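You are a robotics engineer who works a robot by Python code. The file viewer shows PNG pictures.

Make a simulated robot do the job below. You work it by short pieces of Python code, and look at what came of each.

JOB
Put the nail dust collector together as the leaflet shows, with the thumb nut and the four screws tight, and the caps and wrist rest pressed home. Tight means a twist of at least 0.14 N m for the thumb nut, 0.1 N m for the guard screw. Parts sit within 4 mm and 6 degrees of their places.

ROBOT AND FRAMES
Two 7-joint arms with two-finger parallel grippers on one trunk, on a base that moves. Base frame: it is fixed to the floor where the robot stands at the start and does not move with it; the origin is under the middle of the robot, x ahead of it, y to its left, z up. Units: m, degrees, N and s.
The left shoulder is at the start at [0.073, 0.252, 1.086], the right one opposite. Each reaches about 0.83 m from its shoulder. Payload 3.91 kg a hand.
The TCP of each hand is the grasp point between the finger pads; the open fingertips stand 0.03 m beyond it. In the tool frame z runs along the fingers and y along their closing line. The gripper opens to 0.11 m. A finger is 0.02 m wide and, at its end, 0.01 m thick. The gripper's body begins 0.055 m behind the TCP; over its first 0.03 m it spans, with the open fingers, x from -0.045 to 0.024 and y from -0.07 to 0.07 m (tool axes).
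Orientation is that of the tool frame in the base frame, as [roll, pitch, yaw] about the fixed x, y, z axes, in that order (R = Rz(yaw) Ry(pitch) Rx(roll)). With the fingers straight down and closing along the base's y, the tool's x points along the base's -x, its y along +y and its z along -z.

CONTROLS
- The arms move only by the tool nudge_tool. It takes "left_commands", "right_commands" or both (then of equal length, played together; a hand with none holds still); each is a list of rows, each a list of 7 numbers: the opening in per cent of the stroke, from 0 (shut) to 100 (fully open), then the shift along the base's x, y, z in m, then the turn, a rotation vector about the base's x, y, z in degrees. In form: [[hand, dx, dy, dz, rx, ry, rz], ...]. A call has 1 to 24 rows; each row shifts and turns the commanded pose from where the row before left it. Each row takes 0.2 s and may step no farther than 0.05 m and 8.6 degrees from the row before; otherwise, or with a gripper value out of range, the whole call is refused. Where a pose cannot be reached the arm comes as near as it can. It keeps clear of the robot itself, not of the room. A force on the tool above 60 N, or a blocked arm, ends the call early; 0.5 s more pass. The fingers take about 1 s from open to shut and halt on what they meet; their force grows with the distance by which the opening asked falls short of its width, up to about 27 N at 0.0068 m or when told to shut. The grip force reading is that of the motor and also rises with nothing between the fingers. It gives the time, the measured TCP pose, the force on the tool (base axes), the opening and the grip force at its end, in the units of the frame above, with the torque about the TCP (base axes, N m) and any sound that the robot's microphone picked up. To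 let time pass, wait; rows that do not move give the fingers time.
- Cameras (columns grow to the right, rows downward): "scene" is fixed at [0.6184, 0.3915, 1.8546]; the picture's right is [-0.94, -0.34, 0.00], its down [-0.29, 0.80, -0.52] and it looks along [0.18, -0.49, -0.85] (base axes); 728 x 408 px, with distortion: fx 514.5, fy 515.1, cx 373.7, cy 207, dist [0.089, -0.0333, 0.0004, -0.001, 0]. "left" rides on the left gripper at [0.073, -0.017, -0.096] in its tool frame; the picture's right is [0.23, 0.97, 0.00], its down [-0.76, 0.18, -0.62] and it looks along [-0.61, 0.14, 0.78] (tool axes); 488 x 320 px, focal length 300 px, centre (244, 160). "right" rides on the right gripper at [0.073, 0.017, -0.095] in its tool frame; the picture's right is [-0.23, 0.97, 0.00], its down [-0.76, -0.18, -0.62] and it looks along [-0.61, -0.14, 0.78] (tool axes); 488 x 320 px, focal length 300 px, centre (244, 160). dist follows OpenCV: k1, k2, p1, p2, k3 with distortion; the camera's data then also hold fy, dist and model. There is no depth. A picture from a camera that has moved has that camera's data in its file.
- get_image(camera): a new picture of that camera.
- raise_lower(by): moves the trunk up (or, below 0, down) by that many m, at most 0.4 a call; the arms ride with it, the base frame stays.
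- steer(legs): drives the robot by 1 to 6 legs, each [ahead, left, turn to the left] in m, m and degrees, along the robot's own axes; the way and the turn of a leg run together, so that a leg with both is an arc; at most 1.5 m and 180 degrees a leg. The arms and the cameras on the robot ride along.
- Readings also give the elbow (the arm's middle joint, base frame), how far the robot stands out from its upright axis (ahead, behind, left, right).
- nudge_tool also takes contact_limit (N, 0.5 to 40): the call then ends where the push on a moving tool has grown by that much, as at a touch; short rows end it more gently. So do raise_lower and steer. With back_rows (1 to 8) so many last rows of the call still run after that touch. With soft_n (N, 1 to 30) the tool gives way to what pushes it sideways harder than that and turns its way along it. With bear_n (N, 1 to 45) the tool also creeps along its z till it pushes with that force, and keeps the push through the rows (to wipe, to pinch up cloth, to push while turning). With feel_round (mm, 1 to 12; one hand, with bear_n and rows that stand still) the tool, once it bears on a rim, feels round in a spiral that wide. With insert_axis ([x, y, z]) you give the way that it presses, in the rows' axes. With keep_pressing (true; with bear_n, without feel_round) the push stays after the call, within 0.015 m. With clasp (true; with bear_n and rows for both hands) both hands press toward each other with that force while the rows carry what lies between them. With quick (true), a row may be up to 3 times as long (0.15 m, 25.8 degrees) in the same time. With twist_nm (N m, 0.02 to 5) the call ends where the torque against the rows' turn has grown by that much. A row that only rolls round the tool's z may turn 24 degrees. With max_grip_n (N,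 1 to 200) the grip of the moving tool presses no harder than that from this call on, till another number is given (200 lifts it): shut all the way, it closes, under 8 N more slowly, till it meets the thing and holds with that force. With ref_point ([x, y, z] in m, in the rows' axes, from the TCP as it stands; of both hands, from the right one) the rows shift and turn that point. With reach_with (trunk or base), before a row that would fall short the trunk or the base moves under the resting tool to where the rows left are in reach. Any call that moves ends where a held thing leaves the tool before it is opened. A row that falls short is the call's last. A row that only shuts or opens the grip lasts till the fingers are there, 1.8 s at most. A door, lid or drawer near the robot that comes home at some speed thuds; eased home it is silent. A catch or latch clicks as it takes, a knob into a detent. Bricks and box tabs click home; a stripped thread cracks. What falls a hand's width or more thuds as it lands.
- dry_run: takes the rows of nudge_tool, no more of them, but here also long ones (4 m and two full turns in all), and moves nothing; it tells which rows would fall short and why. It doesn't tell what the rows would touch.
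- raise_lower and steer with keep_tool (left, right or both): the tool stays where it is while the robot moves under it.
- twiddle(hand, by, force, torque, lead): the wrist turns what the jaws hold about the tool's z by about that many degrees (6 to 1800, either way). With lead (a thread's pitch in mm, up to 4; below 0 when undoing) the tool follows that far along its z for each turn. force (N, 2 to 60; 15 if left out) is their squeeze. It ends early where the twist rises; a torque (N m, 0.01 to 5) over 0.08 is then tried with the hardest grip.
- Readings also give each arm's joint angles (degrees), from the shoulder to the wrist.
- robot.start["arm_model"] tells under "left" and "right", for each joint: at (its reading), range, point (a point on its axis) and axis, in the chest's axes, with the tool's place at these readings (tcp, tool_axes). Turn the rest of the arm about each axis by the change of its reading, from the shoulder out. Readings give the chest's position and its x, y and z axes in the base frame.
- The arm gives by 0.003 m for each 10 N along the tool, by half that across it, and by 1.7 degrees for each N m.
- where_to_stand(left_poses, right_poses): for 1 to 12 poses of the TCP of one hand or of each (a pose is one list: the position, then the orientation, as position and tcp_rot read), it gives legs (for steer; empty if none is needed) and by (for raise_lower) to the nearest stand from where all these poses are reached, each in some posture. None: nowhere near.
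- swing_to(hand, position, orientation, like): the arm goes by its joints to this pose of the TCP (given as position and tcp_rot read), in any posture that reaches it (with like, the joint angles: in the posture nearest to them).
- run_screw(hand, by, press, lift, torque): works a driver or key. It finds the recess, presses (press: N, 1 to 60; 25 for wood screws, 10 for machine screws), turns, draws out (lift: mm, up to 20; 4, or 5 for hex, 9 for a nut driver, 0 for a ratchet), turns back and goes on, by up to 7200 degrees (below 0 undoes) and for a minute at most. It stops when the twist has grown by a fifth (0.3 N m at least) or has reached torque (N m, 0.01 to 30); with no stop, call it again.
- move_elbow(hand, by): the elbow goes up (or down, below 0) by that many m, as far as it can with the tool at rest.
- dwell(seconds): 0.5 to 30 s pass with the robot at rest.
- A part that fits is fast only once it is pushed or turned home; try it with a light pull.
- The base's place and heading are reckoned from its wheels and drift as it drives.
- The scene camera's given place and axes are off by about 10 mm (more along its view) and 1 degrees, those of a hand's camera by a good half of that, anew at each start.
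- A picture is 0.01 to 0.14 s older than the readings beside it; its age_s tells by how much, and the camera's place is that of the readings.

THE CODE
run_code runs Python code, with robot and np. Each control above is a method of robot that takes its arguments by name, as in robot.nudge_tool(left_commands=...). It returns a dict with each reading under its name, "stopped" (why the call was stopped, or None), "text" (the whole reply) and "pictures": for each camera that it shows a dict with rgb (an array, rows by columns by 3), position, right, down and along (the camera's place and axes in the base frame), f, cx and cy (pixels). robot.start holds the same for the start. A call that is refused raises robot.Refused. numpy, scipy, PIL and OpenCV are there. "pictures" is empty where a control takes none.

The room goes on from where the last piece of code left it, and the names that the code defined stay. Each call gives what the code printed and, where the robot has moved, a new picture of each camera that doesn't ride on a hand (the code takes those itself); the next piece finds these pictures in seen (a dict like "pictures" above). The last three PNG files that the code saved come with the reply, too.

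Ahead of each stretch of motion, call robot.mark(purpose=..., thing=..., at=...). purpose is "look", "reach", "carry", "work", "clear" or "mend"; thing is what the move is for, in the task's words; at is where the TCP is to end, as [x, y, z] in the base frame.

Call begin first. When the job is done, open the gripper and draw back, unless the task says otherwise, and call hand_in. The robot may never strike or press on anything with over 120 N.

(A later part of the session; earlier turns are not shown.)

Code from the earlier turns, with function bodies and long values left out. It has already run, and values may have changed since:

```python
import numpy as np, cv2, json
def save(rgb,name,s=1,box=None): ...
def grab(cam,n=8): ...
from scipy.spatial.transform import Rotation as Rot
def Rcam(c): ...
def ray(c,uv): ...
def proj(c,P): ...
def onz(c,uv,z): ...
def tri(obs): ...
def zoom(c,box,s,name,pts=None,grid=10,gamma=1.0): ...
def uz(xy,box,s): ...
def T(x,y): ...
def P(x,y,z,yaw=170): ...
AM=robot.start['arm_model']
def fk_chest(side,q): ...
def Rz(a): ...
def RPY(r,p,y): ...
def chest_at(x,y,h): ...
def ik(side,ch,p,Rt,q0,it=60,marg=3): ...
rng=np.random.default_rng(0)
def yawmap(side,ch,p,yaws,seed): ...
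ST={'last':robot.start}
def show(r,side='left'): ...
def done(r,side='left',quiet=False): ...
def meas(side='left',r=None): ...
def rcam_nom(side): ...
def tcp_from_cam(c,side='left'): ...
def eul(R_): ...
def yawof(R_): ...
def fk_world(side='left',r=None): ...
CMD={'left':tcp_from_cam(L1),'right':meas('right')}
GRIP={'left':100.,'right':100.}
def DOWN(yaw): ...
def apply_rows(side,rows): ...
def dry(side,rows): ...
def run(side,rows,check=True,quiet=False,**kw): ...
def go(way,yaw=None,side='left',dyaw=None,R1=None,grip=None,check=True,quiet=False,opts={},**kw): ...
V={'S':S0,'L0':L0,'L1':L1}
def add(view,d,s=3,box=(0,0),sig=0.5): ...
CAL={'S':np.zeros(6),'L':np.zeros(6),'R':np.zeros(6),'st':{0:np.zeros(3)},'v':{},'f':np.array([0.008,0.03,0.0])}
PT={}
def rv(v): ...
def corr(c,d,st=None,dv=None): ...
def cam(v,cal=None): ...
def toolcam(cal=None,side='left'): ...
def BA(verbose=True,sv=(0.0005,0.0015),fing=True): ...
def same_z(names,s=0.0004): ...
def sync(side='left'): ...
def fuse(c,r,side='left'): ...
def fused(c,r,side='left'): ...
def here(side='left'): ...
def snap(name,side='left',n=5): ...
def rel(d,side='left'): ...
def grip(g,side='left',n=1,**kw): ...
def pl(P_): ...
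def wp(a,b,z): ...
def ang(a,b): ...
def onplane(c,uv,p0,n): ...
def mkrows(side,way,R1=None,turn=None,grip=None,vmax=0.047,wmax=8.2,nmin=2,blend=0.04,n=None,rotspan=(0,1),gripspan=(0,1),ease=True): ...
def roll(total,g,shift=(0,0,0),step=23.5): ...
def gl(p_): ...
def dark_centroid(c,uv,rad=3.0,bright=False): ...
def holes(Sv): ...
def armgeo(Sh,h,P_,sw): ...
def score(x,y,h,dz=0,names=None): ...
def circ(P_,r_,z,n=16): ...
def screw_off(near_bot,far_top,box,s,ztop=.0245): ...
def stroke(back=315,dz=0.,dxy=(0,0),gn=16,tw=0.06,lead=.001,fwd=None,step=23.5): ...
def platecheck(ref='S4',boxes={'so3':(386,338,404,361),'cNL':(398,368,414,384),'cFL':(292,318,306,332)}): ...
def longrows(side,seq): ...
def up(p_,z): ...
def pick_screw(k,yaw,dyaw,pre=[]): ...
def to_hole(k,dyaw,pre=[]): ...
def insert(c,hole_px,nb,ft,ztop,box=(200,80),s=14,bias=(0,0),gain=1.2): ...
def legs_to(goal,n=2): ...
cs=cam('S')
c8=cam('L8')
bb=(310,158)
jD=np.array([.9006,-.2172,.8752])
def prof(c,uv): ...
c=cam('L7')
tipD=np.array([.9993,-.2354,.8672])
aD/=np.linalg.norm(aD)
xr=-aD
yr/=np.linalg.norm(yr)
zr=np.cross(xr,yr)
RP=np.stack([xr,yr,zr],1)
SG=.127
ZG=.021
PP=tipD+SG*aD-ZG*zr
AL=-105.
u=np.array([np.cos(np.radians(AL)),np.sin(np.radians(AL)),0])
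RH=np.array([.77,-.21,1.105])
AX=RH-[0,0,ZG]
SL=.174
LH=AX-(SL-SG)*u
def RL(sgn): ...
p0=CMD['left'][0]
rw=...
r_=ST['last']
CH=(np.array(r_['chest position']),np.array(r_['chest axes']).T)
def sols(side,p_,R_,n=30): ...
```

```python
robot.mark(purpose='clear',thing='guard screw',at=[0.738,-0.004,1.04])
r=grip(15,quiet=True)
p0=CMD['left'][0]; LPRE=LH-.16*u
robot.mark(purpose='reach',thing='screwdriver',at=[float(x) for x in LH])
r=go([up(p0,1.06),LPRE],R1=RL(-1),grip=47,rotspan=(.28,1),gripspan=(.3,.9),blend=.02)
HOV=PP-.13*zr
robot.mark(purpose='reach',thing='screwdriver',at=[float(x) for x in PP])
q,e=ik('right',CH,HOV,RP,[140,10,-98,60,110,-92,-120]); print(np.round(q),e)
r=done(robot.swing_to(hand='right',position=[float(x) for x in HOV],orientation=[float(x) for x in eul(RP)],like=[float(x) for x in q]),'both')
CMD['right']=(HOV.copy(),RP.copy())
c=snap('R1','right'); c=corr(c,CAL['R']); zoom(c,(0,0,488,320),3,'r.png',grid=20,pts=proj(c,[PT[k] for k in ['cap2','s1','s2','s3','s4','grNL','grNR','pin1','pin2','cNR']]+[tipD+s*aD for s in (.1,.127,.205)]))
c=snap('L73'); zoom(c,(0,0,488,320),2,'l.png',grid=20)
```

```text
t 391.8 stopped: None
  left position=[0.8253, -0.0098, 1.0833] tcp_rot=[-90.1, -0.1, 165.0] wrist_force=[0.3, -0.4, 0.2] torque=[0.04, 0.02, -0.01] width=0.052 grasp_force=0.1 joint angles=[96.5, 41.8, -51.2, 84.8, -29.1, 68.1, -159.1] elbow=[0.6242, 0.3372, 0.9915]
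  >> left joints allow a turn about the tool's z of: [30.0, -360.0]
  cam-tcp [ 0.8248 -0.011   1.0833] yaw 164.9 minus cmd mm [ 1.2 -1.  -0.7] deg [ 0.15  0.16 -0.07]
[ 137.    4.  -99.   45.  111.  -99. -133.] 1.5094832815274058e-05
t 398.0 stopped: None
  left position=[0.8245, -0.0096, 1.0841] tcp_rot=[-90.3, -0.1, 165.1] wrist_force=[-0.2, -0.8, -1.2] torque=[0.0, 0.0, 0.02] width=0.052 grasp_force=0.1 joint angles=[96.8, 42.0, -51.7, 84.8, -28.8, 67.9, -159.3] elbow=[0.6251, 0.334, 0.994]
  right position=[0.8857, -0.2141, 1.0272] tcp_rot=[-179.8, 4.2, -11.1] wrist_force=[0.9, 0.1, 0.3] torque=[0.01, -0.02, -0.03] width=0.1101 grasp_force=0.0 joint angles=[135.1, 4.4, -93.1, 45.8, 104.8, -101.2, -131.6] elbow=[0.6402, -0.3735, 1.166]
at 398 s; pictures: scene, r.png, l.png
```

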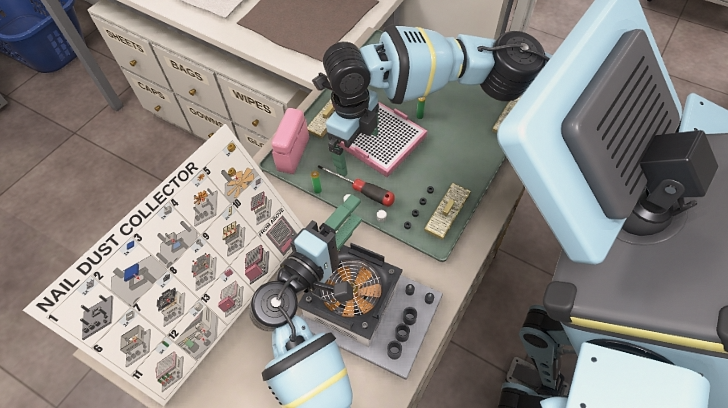

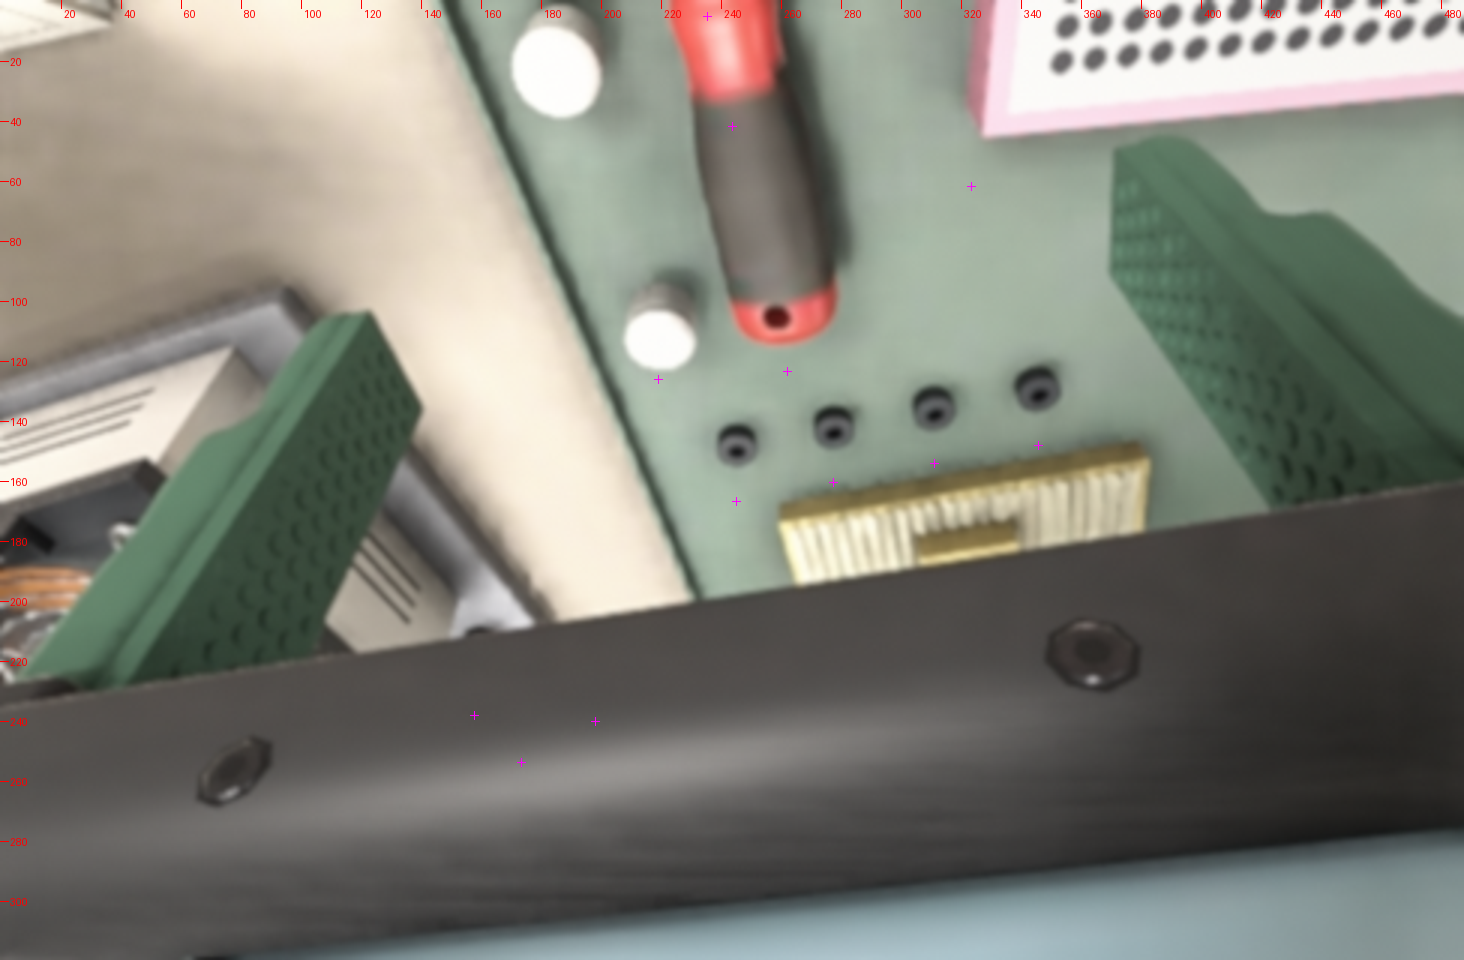

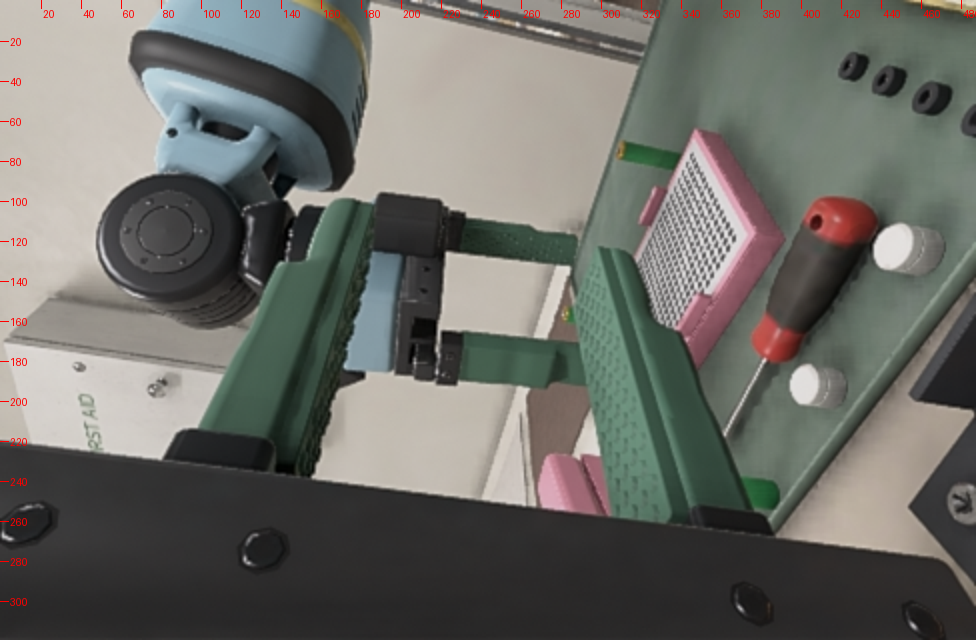

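```python
import inspect
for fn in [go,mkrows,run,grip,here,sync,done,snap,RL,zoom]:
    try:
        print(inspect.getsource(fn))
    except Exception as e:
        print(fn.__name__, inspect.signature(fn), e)
print(CMD, GRIP)
print(PP,HOV,RH,LH,LPRE,u,AL,SG,ZG,SL)
```

```text
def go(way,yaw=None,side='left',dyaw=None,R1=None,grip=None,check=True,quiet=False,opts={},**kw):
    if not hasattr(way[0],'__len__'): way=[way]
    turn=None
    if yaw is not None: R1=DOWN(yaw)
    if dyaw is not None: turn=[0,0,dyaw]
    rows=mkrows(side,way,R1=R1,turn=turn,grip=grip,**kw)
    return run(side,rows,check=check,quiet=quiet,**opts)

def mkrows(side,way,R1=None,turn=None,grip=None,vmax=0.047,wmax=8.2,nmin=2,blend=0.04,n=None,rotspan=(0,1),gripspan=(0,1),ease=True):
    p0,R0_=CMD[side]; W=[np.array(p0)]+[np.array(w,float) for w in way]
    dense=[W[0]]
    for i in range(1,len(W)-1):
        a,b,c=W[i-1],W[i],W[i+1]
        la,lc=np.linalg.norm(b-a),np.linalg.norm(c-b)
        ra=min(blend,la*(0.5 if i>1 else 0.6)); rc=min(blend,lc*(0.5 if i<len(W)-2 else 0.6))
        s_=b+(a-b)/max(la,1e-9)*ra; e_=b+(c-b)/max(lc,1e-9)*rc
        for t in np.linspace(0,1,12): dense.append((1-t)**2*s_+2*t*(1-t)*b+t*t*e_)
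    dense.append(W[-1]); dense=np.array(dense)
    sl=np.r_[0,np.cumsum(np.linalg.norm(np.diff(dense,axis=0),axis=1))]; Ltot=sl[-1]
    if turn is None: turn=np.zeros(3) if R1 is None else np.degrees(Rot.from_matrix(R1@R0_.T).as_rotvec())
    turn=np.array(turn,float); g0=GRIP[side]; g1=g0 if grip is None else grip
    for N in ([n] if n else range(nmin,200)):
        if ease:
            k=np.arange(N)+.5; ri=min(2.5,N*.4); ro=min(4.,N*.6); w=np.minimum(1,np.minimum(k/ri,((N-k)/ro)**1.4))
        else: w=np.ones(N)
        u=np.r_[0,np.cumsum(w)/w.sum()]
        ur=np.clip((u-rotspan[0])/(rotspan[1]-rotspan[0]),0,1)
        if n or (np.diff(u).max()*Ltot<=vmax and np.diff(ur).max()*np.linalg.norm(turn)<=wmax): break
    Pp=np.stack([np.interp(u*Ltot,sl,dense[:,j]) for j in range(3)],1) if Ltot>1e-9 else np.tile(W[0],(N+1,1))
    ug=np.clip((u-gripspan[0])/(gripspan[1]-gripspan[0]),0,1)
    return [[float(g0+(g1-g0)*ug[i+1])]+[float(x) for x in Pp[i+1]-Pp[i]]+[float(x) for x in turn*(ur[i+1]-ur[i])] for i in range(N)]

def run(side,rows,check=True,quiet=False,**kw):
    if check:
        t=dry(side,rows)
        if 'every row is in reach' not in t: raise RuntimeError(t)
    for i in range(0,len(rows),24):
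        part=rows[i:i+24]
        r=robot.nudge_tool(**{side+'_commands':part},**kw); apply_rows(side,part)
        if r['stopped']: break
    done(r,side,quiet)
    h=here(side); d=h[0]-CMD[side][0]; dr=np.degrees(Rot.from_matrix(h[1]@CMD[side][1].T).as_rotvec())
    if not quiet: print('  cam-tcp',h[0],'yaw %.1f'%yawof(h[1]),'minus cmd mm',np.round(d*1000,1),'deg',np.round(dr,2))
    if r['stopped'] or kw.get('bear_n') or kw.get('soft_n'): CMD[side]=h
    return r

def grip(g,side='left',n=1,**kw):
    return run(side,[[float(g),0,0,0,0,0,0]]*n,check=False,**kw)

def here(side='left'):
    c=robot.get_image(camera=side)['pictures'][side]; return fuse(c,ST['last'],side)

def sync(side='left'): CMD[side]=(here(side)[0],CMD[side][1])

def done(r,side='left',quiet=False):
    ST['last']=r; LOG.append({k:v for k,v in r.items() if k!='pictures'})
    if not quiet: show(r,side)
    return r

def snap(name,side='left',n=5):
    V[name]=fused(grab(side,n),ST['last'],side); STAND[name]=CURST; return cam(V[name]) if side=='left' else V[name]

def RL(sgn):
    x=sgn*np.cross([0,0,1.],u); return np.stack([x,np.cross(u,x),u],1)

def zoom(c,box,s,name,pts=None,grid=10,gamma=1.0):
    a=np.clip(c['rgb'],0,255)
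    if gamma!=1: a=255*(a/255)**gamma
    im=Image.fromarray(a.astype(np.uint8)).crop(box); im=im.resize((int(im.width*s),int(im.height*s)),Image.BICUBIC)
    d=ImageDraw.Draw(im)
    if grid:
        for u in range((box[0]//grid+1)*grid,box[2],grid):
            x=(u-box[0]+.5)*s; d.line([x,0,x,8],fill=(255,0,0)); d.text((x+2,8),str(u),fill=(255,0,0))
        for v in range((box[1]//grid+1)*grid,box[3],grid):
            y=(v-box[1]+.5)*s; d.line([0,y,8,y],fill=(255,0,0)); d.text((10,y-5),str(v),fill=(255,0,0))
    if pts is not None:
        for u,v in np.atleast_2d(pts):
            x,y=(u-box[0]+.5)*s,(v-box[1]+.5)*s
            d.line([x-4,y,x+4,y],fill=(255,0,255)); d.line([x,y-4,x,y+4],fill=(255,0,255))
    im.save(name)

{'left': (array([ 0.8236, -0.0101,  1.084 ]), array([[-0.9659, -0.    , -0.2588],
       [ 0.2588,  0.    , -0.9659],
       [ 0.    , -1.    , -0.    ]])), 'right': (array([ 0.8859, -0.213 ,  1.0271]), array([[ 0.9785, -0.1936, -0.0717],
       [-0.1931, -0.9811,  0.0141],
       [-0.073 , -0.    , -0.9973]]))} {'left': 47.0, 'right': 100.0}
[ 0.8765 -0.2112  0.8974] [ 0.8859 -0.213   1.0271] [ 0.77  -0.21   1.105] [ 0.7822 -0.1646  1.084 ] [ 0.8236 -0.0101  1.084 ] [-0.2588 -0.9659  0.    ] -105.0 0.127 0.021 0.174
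at 398 s; pictures: none, as the robot has not moved
```

```python
cr=snap('r_hov2','right')
print(here('right'))
pts=np.array([tipD+aD*s for s in (0,0.101,0.127,0.2055)]+[[0.895,-0.170,0.88]])
pp=np.array([proj(cr,p) for p in pts]); print(pp)
zoom(cr,(0,0,488,320),2.2,'a.png',pts=pp,grid=50)
V['S2']=grab('scene',5)
c2=dict(cs); c2['rgb']=V['S2']['rgb']
zoom(c2,(150,20,560,330),2.6,'b.png',pts=np.array([proj(cs,p) for p in pts]),grid=50)
```

```text
(array([ 0.8857, -0.2142,  1.0271]), array([[ 0.9787, -0.1928, -0.0706],
       [-0.1922, -0.9812,  0.0156],
       [-0.0723, -0.0017, -0.9974]]))
[[[ 190.4923 -193.6496]]

 [[ 235.7864    6.5829]]

 [[ 243.6868   41.5082]]

 [[ 262.2631  123.6288]]

 [[ 185.8246   41.7224]]]
Traceback (most recent call last):
  File "code104", line 5, in <module>
    zoom(cr,(0,0,488,320),2.2,'a.png',pts=pp,grid=50)
    ~~~~^^^^^^^^^^^^^^^^^^^^^^^^^^^^^^^^^^^^^^^^^^^^^
  File "code3", line 44, in zoom
    for u,v in np.atleast_2d(pts):
        ^^^
ValueError: not enough values to unpack (expected 2, got 1)
at 398 s; pictures: none, as the robot has not moved
```

```python
pp=proj(cr,pts)
zoom(cr,(0,0,488,320),2.2,'a.png',pts=pp,grid=50)
V['S2']=grab('scene',5)
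c2=dict(cs); c2['rgb']=V['S2']['rgb']
zoom(c2,(150,20,560,330),2.6,'b.png',pts=proj(cs,pts),grid=50)
```

```text
at 398 s; pictures: a.png, b.png
```

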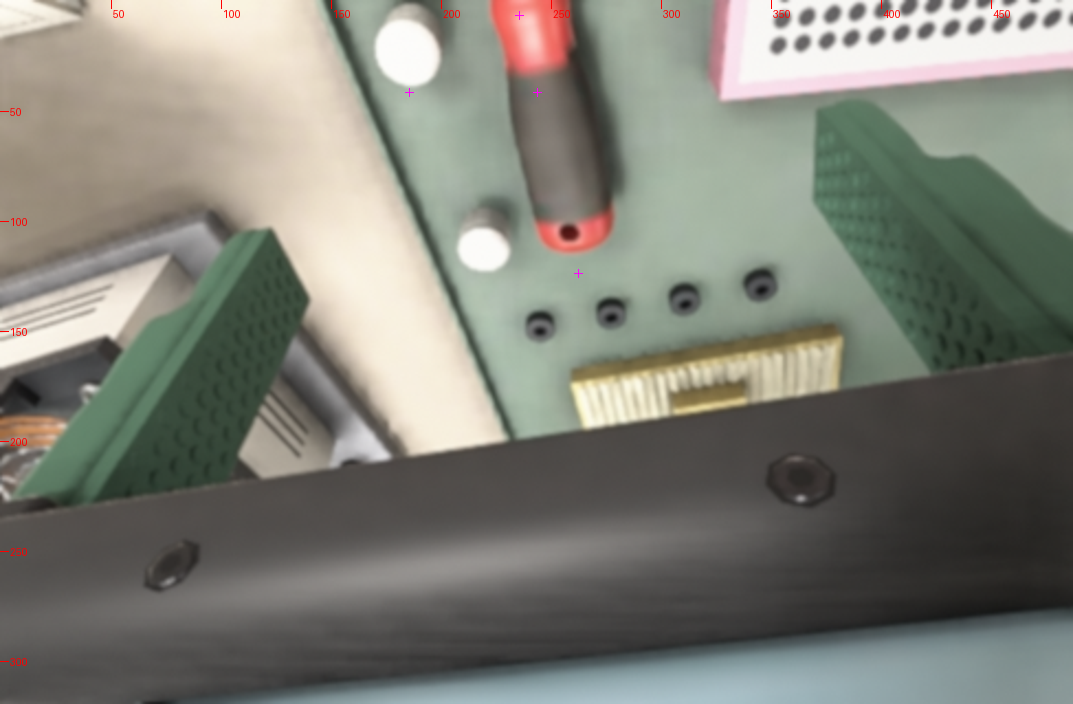

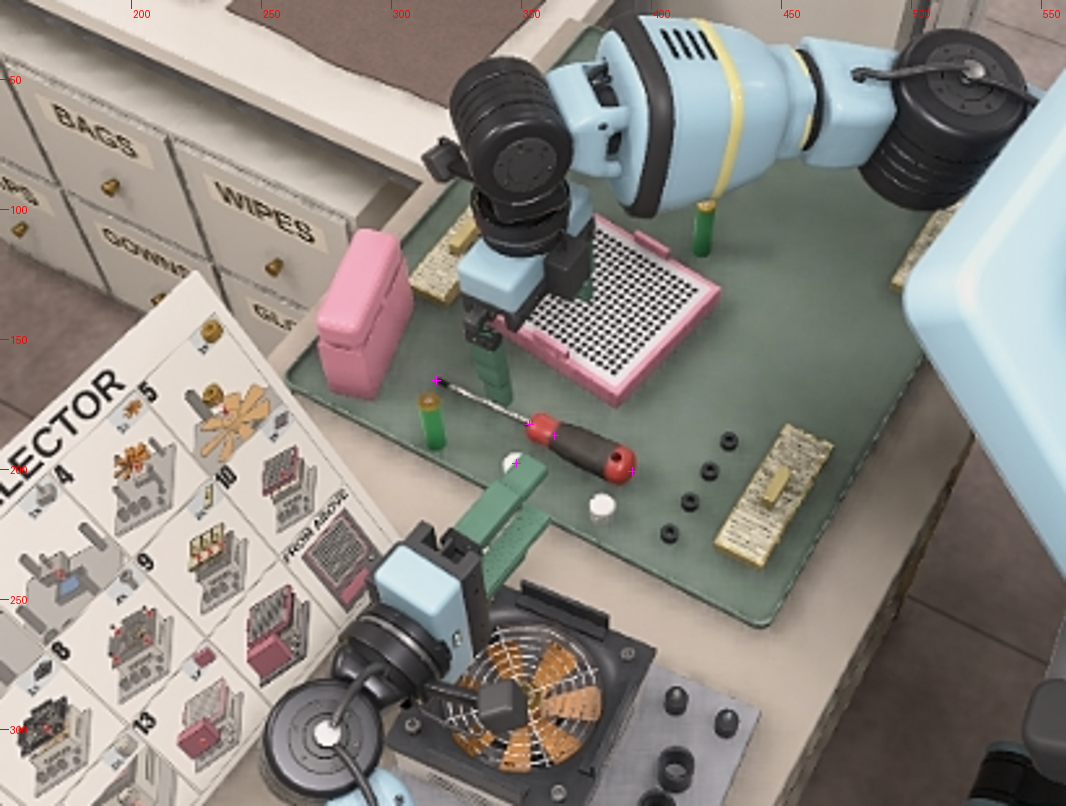

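```python
p_,R_=here('right')
tips=np.array([p_+R_@np.array([x,y,0.03]) for y in (-0.055,0.055) for x in (-0.01,0.01)])
print(proj(cr,tips))
zoom(cr,(80,20,440,200),3,'a.png',pts=proj(cr,tips),grid=20)
print(ST['last']['text'][:1500])
```

```text
[[148.1862 156.2628]
 [130.9061 124.7399]
 [362.6737 114.8565]
 [363.3098  75.7237]]
time_s: 398.0
left_position: [0.8245, -0.0096, 1.0841]
left_tcp_rot: [-90.3, -0.1, 165.1]
left_wrist_force: [-0.2, -0.8, -1.2]
left_torque: [0.0, 0.0, 0.02]
left_width: 0.052
left_grasp_force: 0.1
left_joint angles: [96.8, 42.0, -51.7, 84.8, -28.8, 67.9, -159.3]
left_elbow: [0.6251, 0.334, 0.994]
right_position: [0.8857, -0.2141, 1.0272]
right_tcp_rot: [-179.8, 4.2, -11.1]
right_wrist_force: [0.9, 0.1, 0.3]
right_torque: [0.01, -0.02, -0.03]
right_width: 0.1101
right_grasp_force: 0.0
right_joint angles: [135.1, 4.4, -93.1, 45.8, 104.8, -101.2, -131.6]
right_elbow: [0.6402, -0.3735, 1.166]
trunk travel left (down, up): [-0.348, 0.166]
robot x, y, heading: [0.2719, -0.0944, -5.1]
stands out: [0.736, 0.306, 0.537, 0.318]
chest position: [0.321, -0.0969, 1.0947]
chest axes: [[0.8554, -0.0767, -0.5123], [0.0895, 0.996, 0.0002], [0.5102, -0.046, 0.8588]]
at 398 s; pictures: a.png
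```

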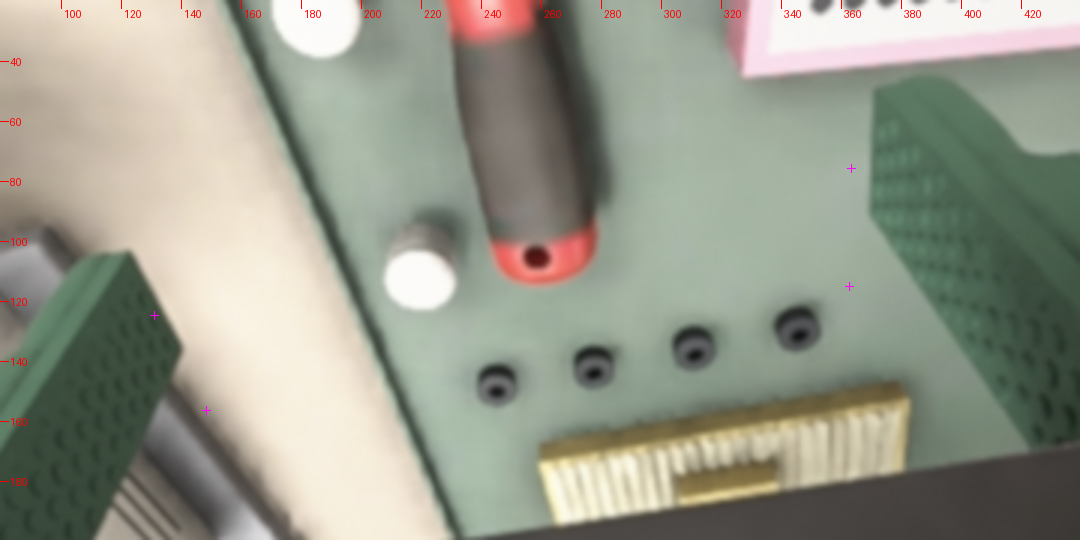

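```python
from scipy.optimize import least_squares
obs=np.array([(140,136),(123,103),(369,91),(371,49)],float)
print({k:(v if k!='rgb' else None) for k,v in cr.items()})
def rcam(c,x):
    d=dict(c); Rc=np.stack([c['right'],c['down'],c['along']],1)
    Rn=Rc@Rot.from_rotvec(np.radians(x[3:6])).as_matrix()
    d['position']=np.array(c['position'])+Rc@(x[:3]/1000); d['right'],d['down'],d['along']=Rn.T
    return d
mp=np.array([[0.895,-0.170,0.880],[0.812,-0.156,0.880],[0.836,-0.264,0.885]]); mo=np.array([(185,22),(219,112),(328,44)],float)
def res(x,w):
    d=rcam(cr,x); return np.r_[((proj(d,tips)-obs)/1.5).ravel(),w*((proj(d,mp)-mo)/1.5).ravel(),x[:3]/6,x[3:]/0.7]
for w in (0,1):
    s_=least_squares(res,np.zeros(6),args=(w,)); d=rcam(cr,s_.x)
    print(w,np.round(s_.x,2),np.round(proj(d,tips)-obs,1).tolist(),np.round(proj(d,mp)-mo,1).tolist())
    print([np.round(onz(d,m,z),4) for m,z in zip(mo,mp[:,2])])
XR=s_.x
zoom(d,(130,0,400,180),4,'a.png',pts=proj(d,np.r_[pts,tips]),grid=20)
```

```text
{'position': array([ 0.9609, -0.2458,  1.1165]), 'right': array([-0.4098, -0.912 ,  0.0151]), 'down': array([-0.6665,  0.3107,  0.6777]), 'along': array([-0.6228,  0.2677, -0.7352]), 'f': 299.6, 'cx': 244.0, 'cy': 160.0, 'age_s': 0.098, 'rgb': None, 'raw': (array([ 0.8856, -0.2147,  1.0272]), array([[ 0.9787, -0.1928, -0.07  ],
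       [-0.1923, -0.9812,  0.0141],
       [-0.0715, -0.0003, -0.9974]])), 'tcp': (array([ 0.8857, -0.2142,  1.0271]), array([[ 0.9787, -0.1928, -0.0706],
       [-0.1922, -0.9812,  0.0156],
       [-0.0723, -0.0017, -0.9974]])), 'r': {'stopped': None, 'text': 'time_s: 398.0\nleft_position: [0.8245, -0.0096, 1.0841]\nleft_tcp_rot: [-90.3, -0.1, 165.1]\nleft_wrist_force: [-0.2, -0.8, -1.2]\nleft_torque: [0.0, 0.0, 0.02]\nleft_width: 0.052\nleft_grasp_force: 0.1\nleft_joint angles: [96.8, 42.0, -51.7, 84.8, -28.8, 67.9, -159.3]\nleft_elbow: [0.6251, 0.334, 0.994]\nright_position: [0.8857, -0.2141, 1.0272]\nright_tcp_rot: [-179.8, 4.2, -11.1]\nright_wrist_force: [0.9, 0.1, 0.3]\nright_torque: [0.01, -0.02, -0.03]\nright_width: 0.1101\nright_grasp_force: 0.0\nright_joint angles: [135.1, 4.4, -93.1, 45.8, 104.8, -101.2, -131.6]\nright_elbow: [0.6402, -0.3735, 1.166]\ntrunk travel left (down, up): [-0.348, 0.166]\nrobot x, y, heading: [0.2719, -0.0944, -5.1]\nstands out: [0.736, 0.306, 0.537, 0.318]\nchest position: [0.321, -0.0969, 1.0947]\nchest axes: [[0.8554, -0.0767, -0.5123], [0.0895, 0.996, 0.0002], [0.5102, -0.046, 0.8588]]', 'time_s': 398.0, 'left_position': [0.8245, -0.0096, 1.0841], 'left_tcp_rot': [-90.3, -0.1, 165.1], 'left_wrist_force': [-0.2, -0.8, -1.2], 'left_torque': [0.0, 0.0, 0.02], 'left_width': 0.052, 'left_grasp_force': 0.1, 'left_joint angles': [96.8, 42.0, -51.7, 84.8, -28.8, 67.9, -159.3], 'left_elbow': [0.6251, 0.334, 0.994], 'right_position': [0.8857, -0.2141, 1.0272], 'right_tcp_rot': [-179.8, 4.2, -11.1], 'right_wrist_force': [0.9, 0.1, 0.3], 'right_torque': [0.01, -0.02, -0.03], 'right_width': 0.1101, 'right_grasp_force': 0.0, 'right_joint angles': [135.1, 4.4, -93.1, 45.8, 104.8, -101.2, -131.6], 'right_elbow': [0.6402, -0.3735, 1.166], 'trunk travel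 left (down, up)': [-0.348, 0.166], 'robot x, y, heading': [0.2719, -0.0944, -5.1], 'stands out': [0.736, 0.306, 0.537, 0.318], 'chest position': [0.321, -0.0969, 1.0947], 'chest axes': [[0.8554, -0.0767, -0.5123], [0.0895, 0.996, 0.0002], [0.5102, -0.046, 0.8588]]}}
0 [ 0.29  8.08  8.36 -0.45  0.16 -0.21] [[1.3, 1.2], [-0.6, -0.9], [-0.1, 1.1], [-0.5, -0.9]] [[-2.3, 1.6], [-1.9, 1.7], [-2.5, 2.1]]
[array([ 0.8953, -0.1722,  0.88  ]), array([ 0.8129, -0.1585,  0.88  ]), array([ 0.8368, -0.2662,  0.885 ])]
1 [ 2.16  6.86  8.26 -0.95 -0.52 -0.38] [[1.7, 0.7], [-0.4, -1.1], [0.2, 1.1], [-0.3, -1.0]] [[-0.9, 0.2], [-0.2, 0.3], [-0.5, 0.6]]
[array([ 0.8948, -0.1707,  0.88  ]), array([ 0.8122, -0.1563,  0.88  ]), array([ 0.8363, -0.2645,  0.885 ])]
at 398 s; pictures: a.png
```

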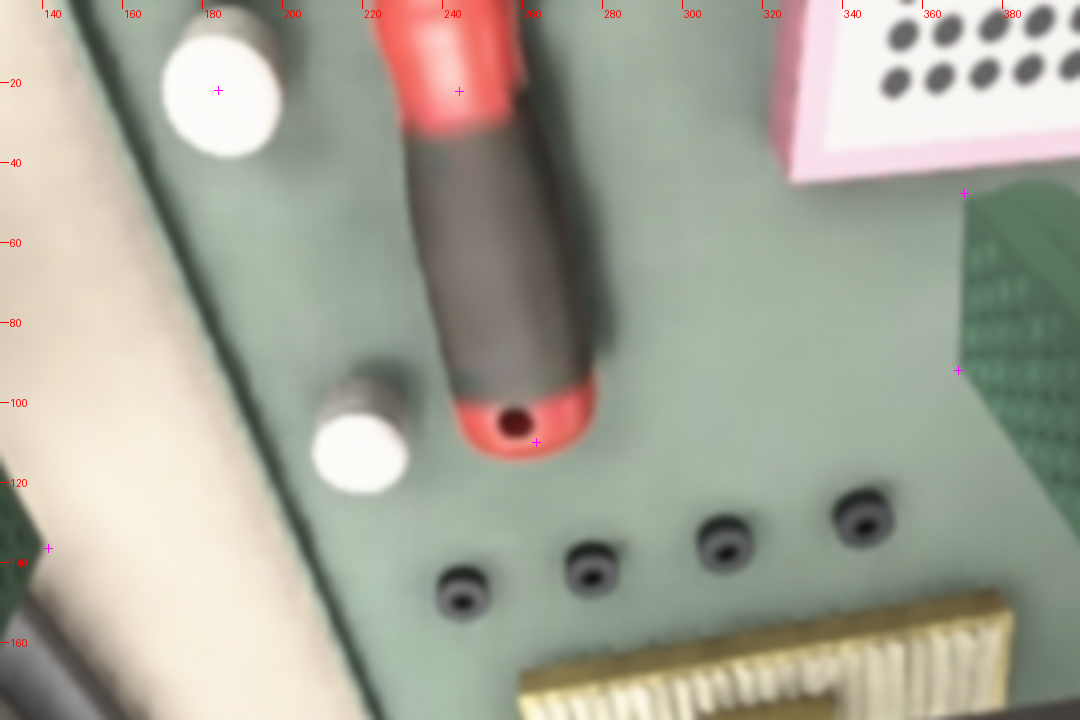

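```python
PP2=PP+np.array([-0.0002,-0.001,0.0003])
robot.mark(purpose='reach',thing='screwdriver',at=[float(x) for x in PP2])
r=go([PP2],side='right',grip=32,gripspan=(0,0.55),vmax=0.03)
c=rcam(snap('r_pp','right'),XR)
zoom(c,(0,0,488,320),2.2,'a.png',pts=proj(c,pts[1:]),grid=50)
```

```text
t 399.9 stopped: None
  right position=[0.8771, -0.2114, 0.8968] tcp_rot=[-179.9, 4.2, -11.1] wrist_force=[0.1, 0.0, 0.1] torque=[0.02, 0.0, 0.0] width=0.035 grasp_force=0.0 joint angles=[124.7, 9.0, -97.5, 57.6, 100.3, -88.7, -126.2] elbow=[0.6445, -0.4028, 1.1024]
  >> right joints allow a turn about the tool's z of: [300.0, -40.0]
  cam-tcp [ 0.8767 -0.2121  0.897 ] yaw 348.9 minus cmd mm [ 0.3  0.1 -0.7] deg [ 0.02 -0.04  0.08]
at 400 s; pictures: scene, a.png
```

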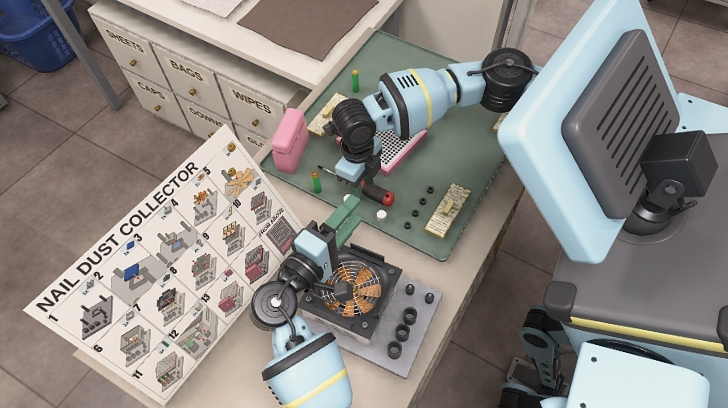

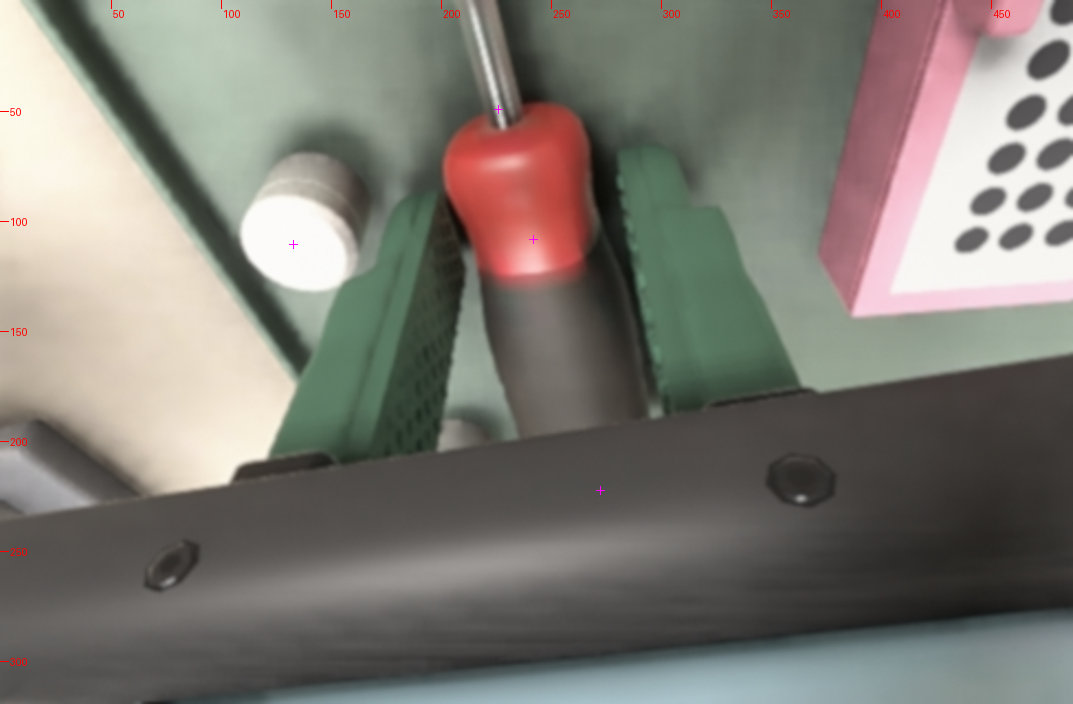

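```python
r=grip(0,side='right',max_grip_n=200)
c=rcam(snap('r_grip','right'),XR)
zoom(c,(120,0,380,220),4,'a.png',pts=proj(c,pts[1:]),grid=20)
PICK_R=here('right'); print(PICK_R)
```

```text
t 400.5 stopped: None
  right position=[0.8771, -0.2114, 0.8968] tcp_rot=[-179.8, 4.2, -11.1] wrist_force=[0.7, 1.1, 1.0] torque=[0.0, -0.01, 0.02] width=0.0279 grasp_force=26.5 joint angles=[124.6, 9.1, -97.5, 57.6, 100.3, -88.6, -126.1] elbow=[0.6445, -0.4028, 1.1024]
  >> right joints allow a turn about the tool's z of: [300.0, -40.0]
  cam-tcp [ 0.8766 -0.2122  0.8969] yaw 348.9 minus cmd mm [ 0.3 -0.  -0.9] deg [ 0.08 -0.04  0.03]
(array([ 0.8766, -0.2122,  0.8969]), array([[ 0.9786, -0.193 , -0.071 ],
       [-0.1924, -0.9812,  0.0155],
       [-0.0726, -0.0015, -0.9974]]))
at 401 s; pictures: scene, a.png
```

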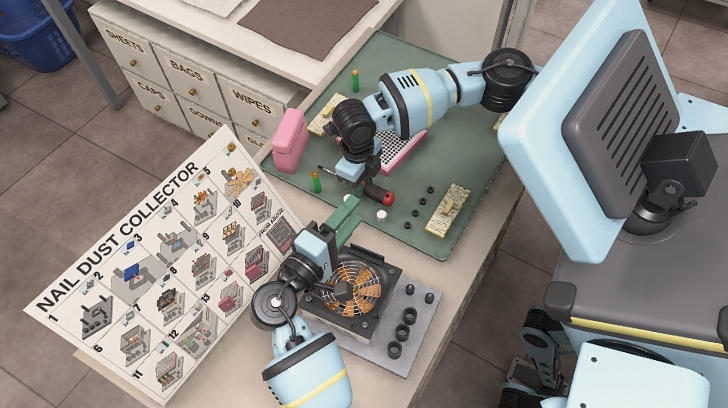

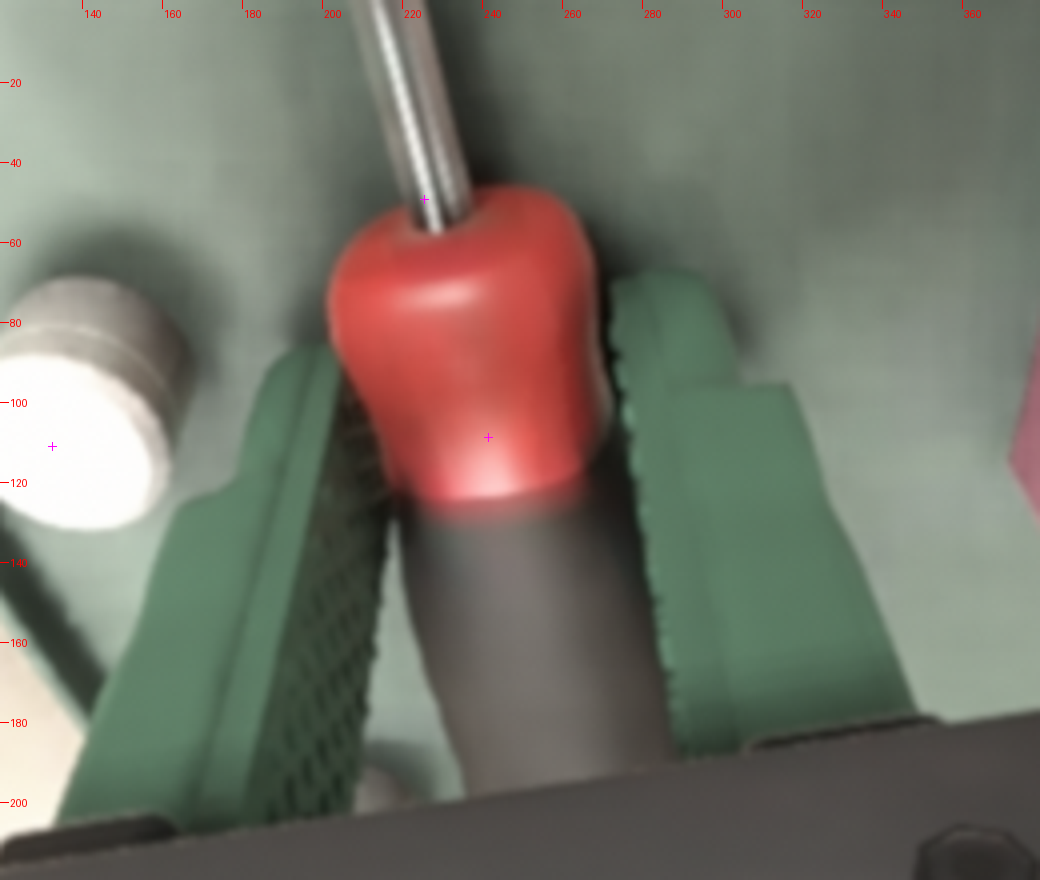

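```python
robot.mark(purpose='carry',thing='screwdriver',at=[float(x) for x in RH])
r=go([PP2+np.array([0,0,0.12]),RH],side='right',yaw=255,rotspan=(0.25,1),blend=0.06,vmax=0.04)
c=rcam(snap('r_ho','right'),XR); cl=snap('l_ho')
pR,RR=here('right')
dp=np.array([pR+RR@np.array([SG-s,0,ZG]) for s in (0,0.101,0.127,0.174,0.2055)])
zoom(c,(120,0,380,220),4,'a.png',pts=proj(c,dp[1:]),grid=20)
zoom(cl,(0,0,488,320),2.2,'b.png',pts=proj(cl,dp),grid=50)
print(proj(cl,dp))
```

```text
t 403.1 stopped: stopped in row 11 (right hand): the held thing left the tool; the commanded pose is now the measured one
  right position=[0.8573, -0.2119, 1.0233] tcp_rot=[179.1, 2.5, -45.3] wrist_force=[-0.4, 0.4, 0.1] torque=[-0.01, 0.01, -0.03] width=0.0001 grasp_force=21.0 joint angles=[136.6, 11.2, -94.2, 61.7, 106.7, -97.2, -88.9] elbow=[0.63, -0.4115, 1.1748]
  >> right joints allow a turn about the tool's z of: [270.0, -80.0] | stopped in row 11 (right hand): the held thing left the tool; the commanded pose is now the measured one
  cam-tcp [ 0.8581 -0.2124  1.0239] yaw 314.7 minus cmd mm [ 88.1  -2.4 -81.1] deg [ 2.28  1.6  59.73]
[[269.7581 164.868 ]
 [288.9576 136.5915]
 [295.6493 126.7361]
 [310.5778 104.7498]
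 [323.3849  85.8879]]
at 403 s; pictures: scene, a.png, b.png
```

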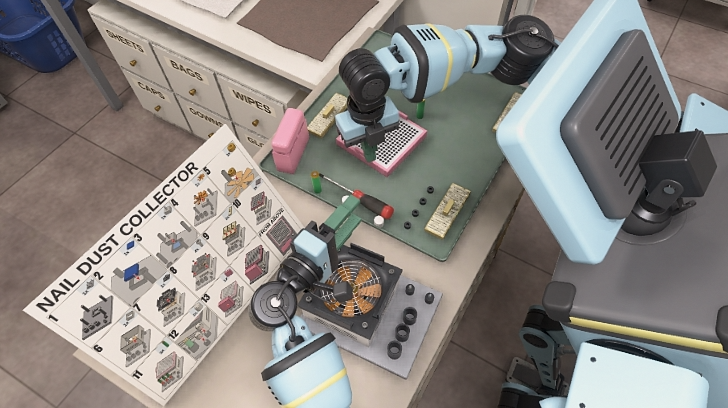

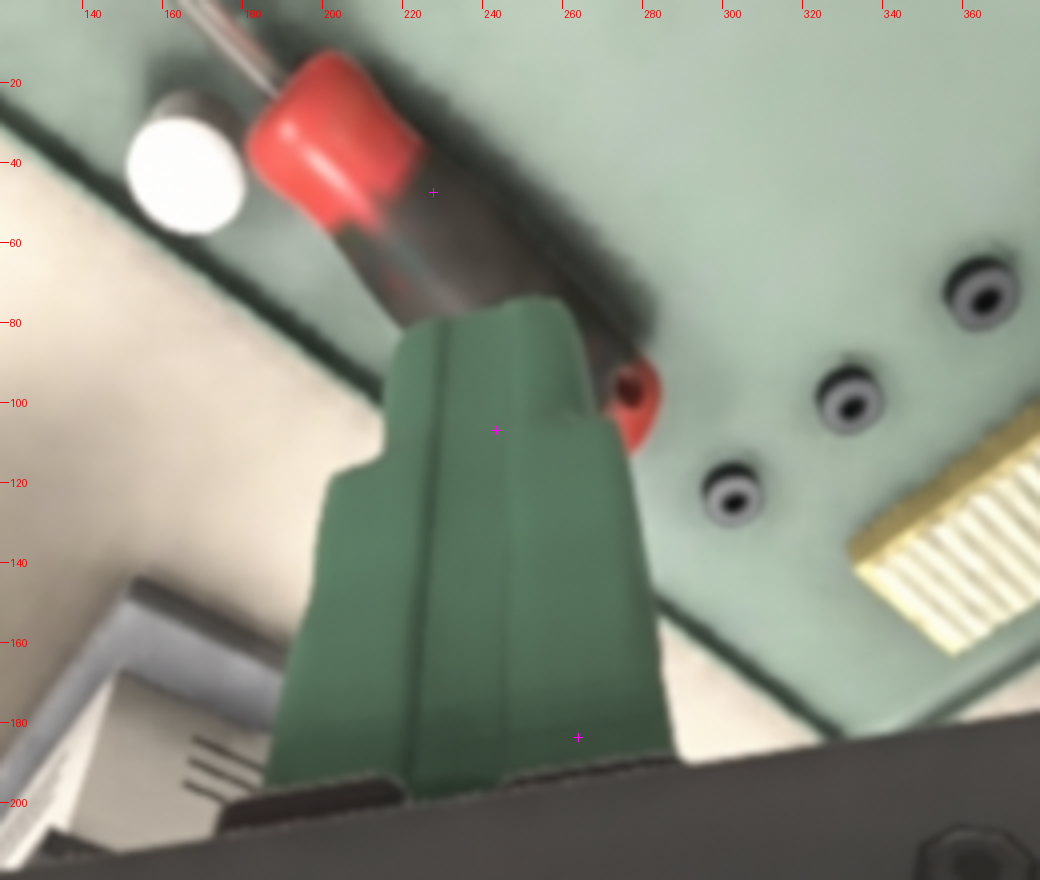

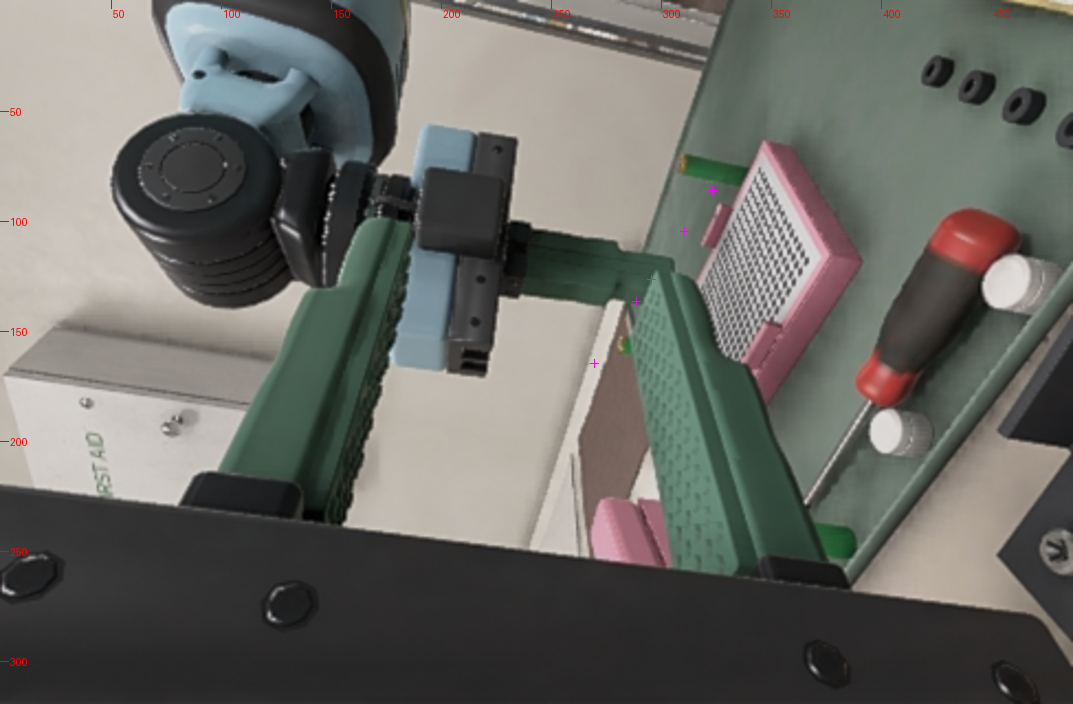

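```python
print(r['text'])
V['S3']=grab('scene',6)
c2=dict(cs); c2['rgb']=V['S3']['rgb']
old=np.array([tipD+aD*s for s in (0,0.101,0.127,0.2055)]+[[0.895,-0.170,0.88],[0.812,-0.156,0.88],[0.9735,-0.176,0.928]])
zoom(c2,(290,140,420,240),8,'a.png',pts=proj(cs,old),grid=10)
zoom(cl,(340,70,488,280),5,'b.png',pts=proj(cl,old),grid=10)
zoom(c,(100,0,330,140),4.6,'c.png',pts=proj(c,old),grid=10)
```

```text
time_s: 403.1
left_position: [0.8248, -0.0093, 1.0836]
left_tcp_rot: [-90.3, -0.1, 165.1]
left_wrist_force: [0.5, 0.5, -0.2]
left_torque: [-0.01, -0.01, 0.0]
left_width: 0.052
left_grasp_force: 0.0
left_joint angles: [96.8, 42.0, -51.6, 84.9, -28.8, 67.9, -159.3]
left_elbow: [0.6251, 0.334, 0.994]
right_position: [0.8573, -0.2119, 1.0233]
right_tcp_rot: [179.1, 2.5, -45.3]
right_wrist_force: [-0.4, 0.4, 0.1]
right_torque: [-0.01, 0.01, -0.03]
right_width: 0.0001
right_grasp_force: 21.0
right_joint angles: [136.6, 11.2, -94.2, 61.7, 106.7, -97.2, -88.9]
right_elbow: [0.63, -0.4115, 1.1748]
right joints allow a turn about the tool's z of: [270.0, -80.0]
trunk travel left (down, up): [-0.348, 0.166]
robot x, y, heading: [0.272, -0.0944, -5.1]
stands out: [0.674, 0.306, 0.537, 0.358]
chest position: [0.3214, -0.0966, 1.0943]
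chest axes: [[0.855, -0.0768, -0.5129], [0.0894, 0.996, -0.0001], [0.5108, -0.0458, 0.8585]]
stopped in row 11 (right hand): the held thing left the tool; the commanded pose is now the measured one
at 403 s; pictures: a.png, b.png, c.png
```

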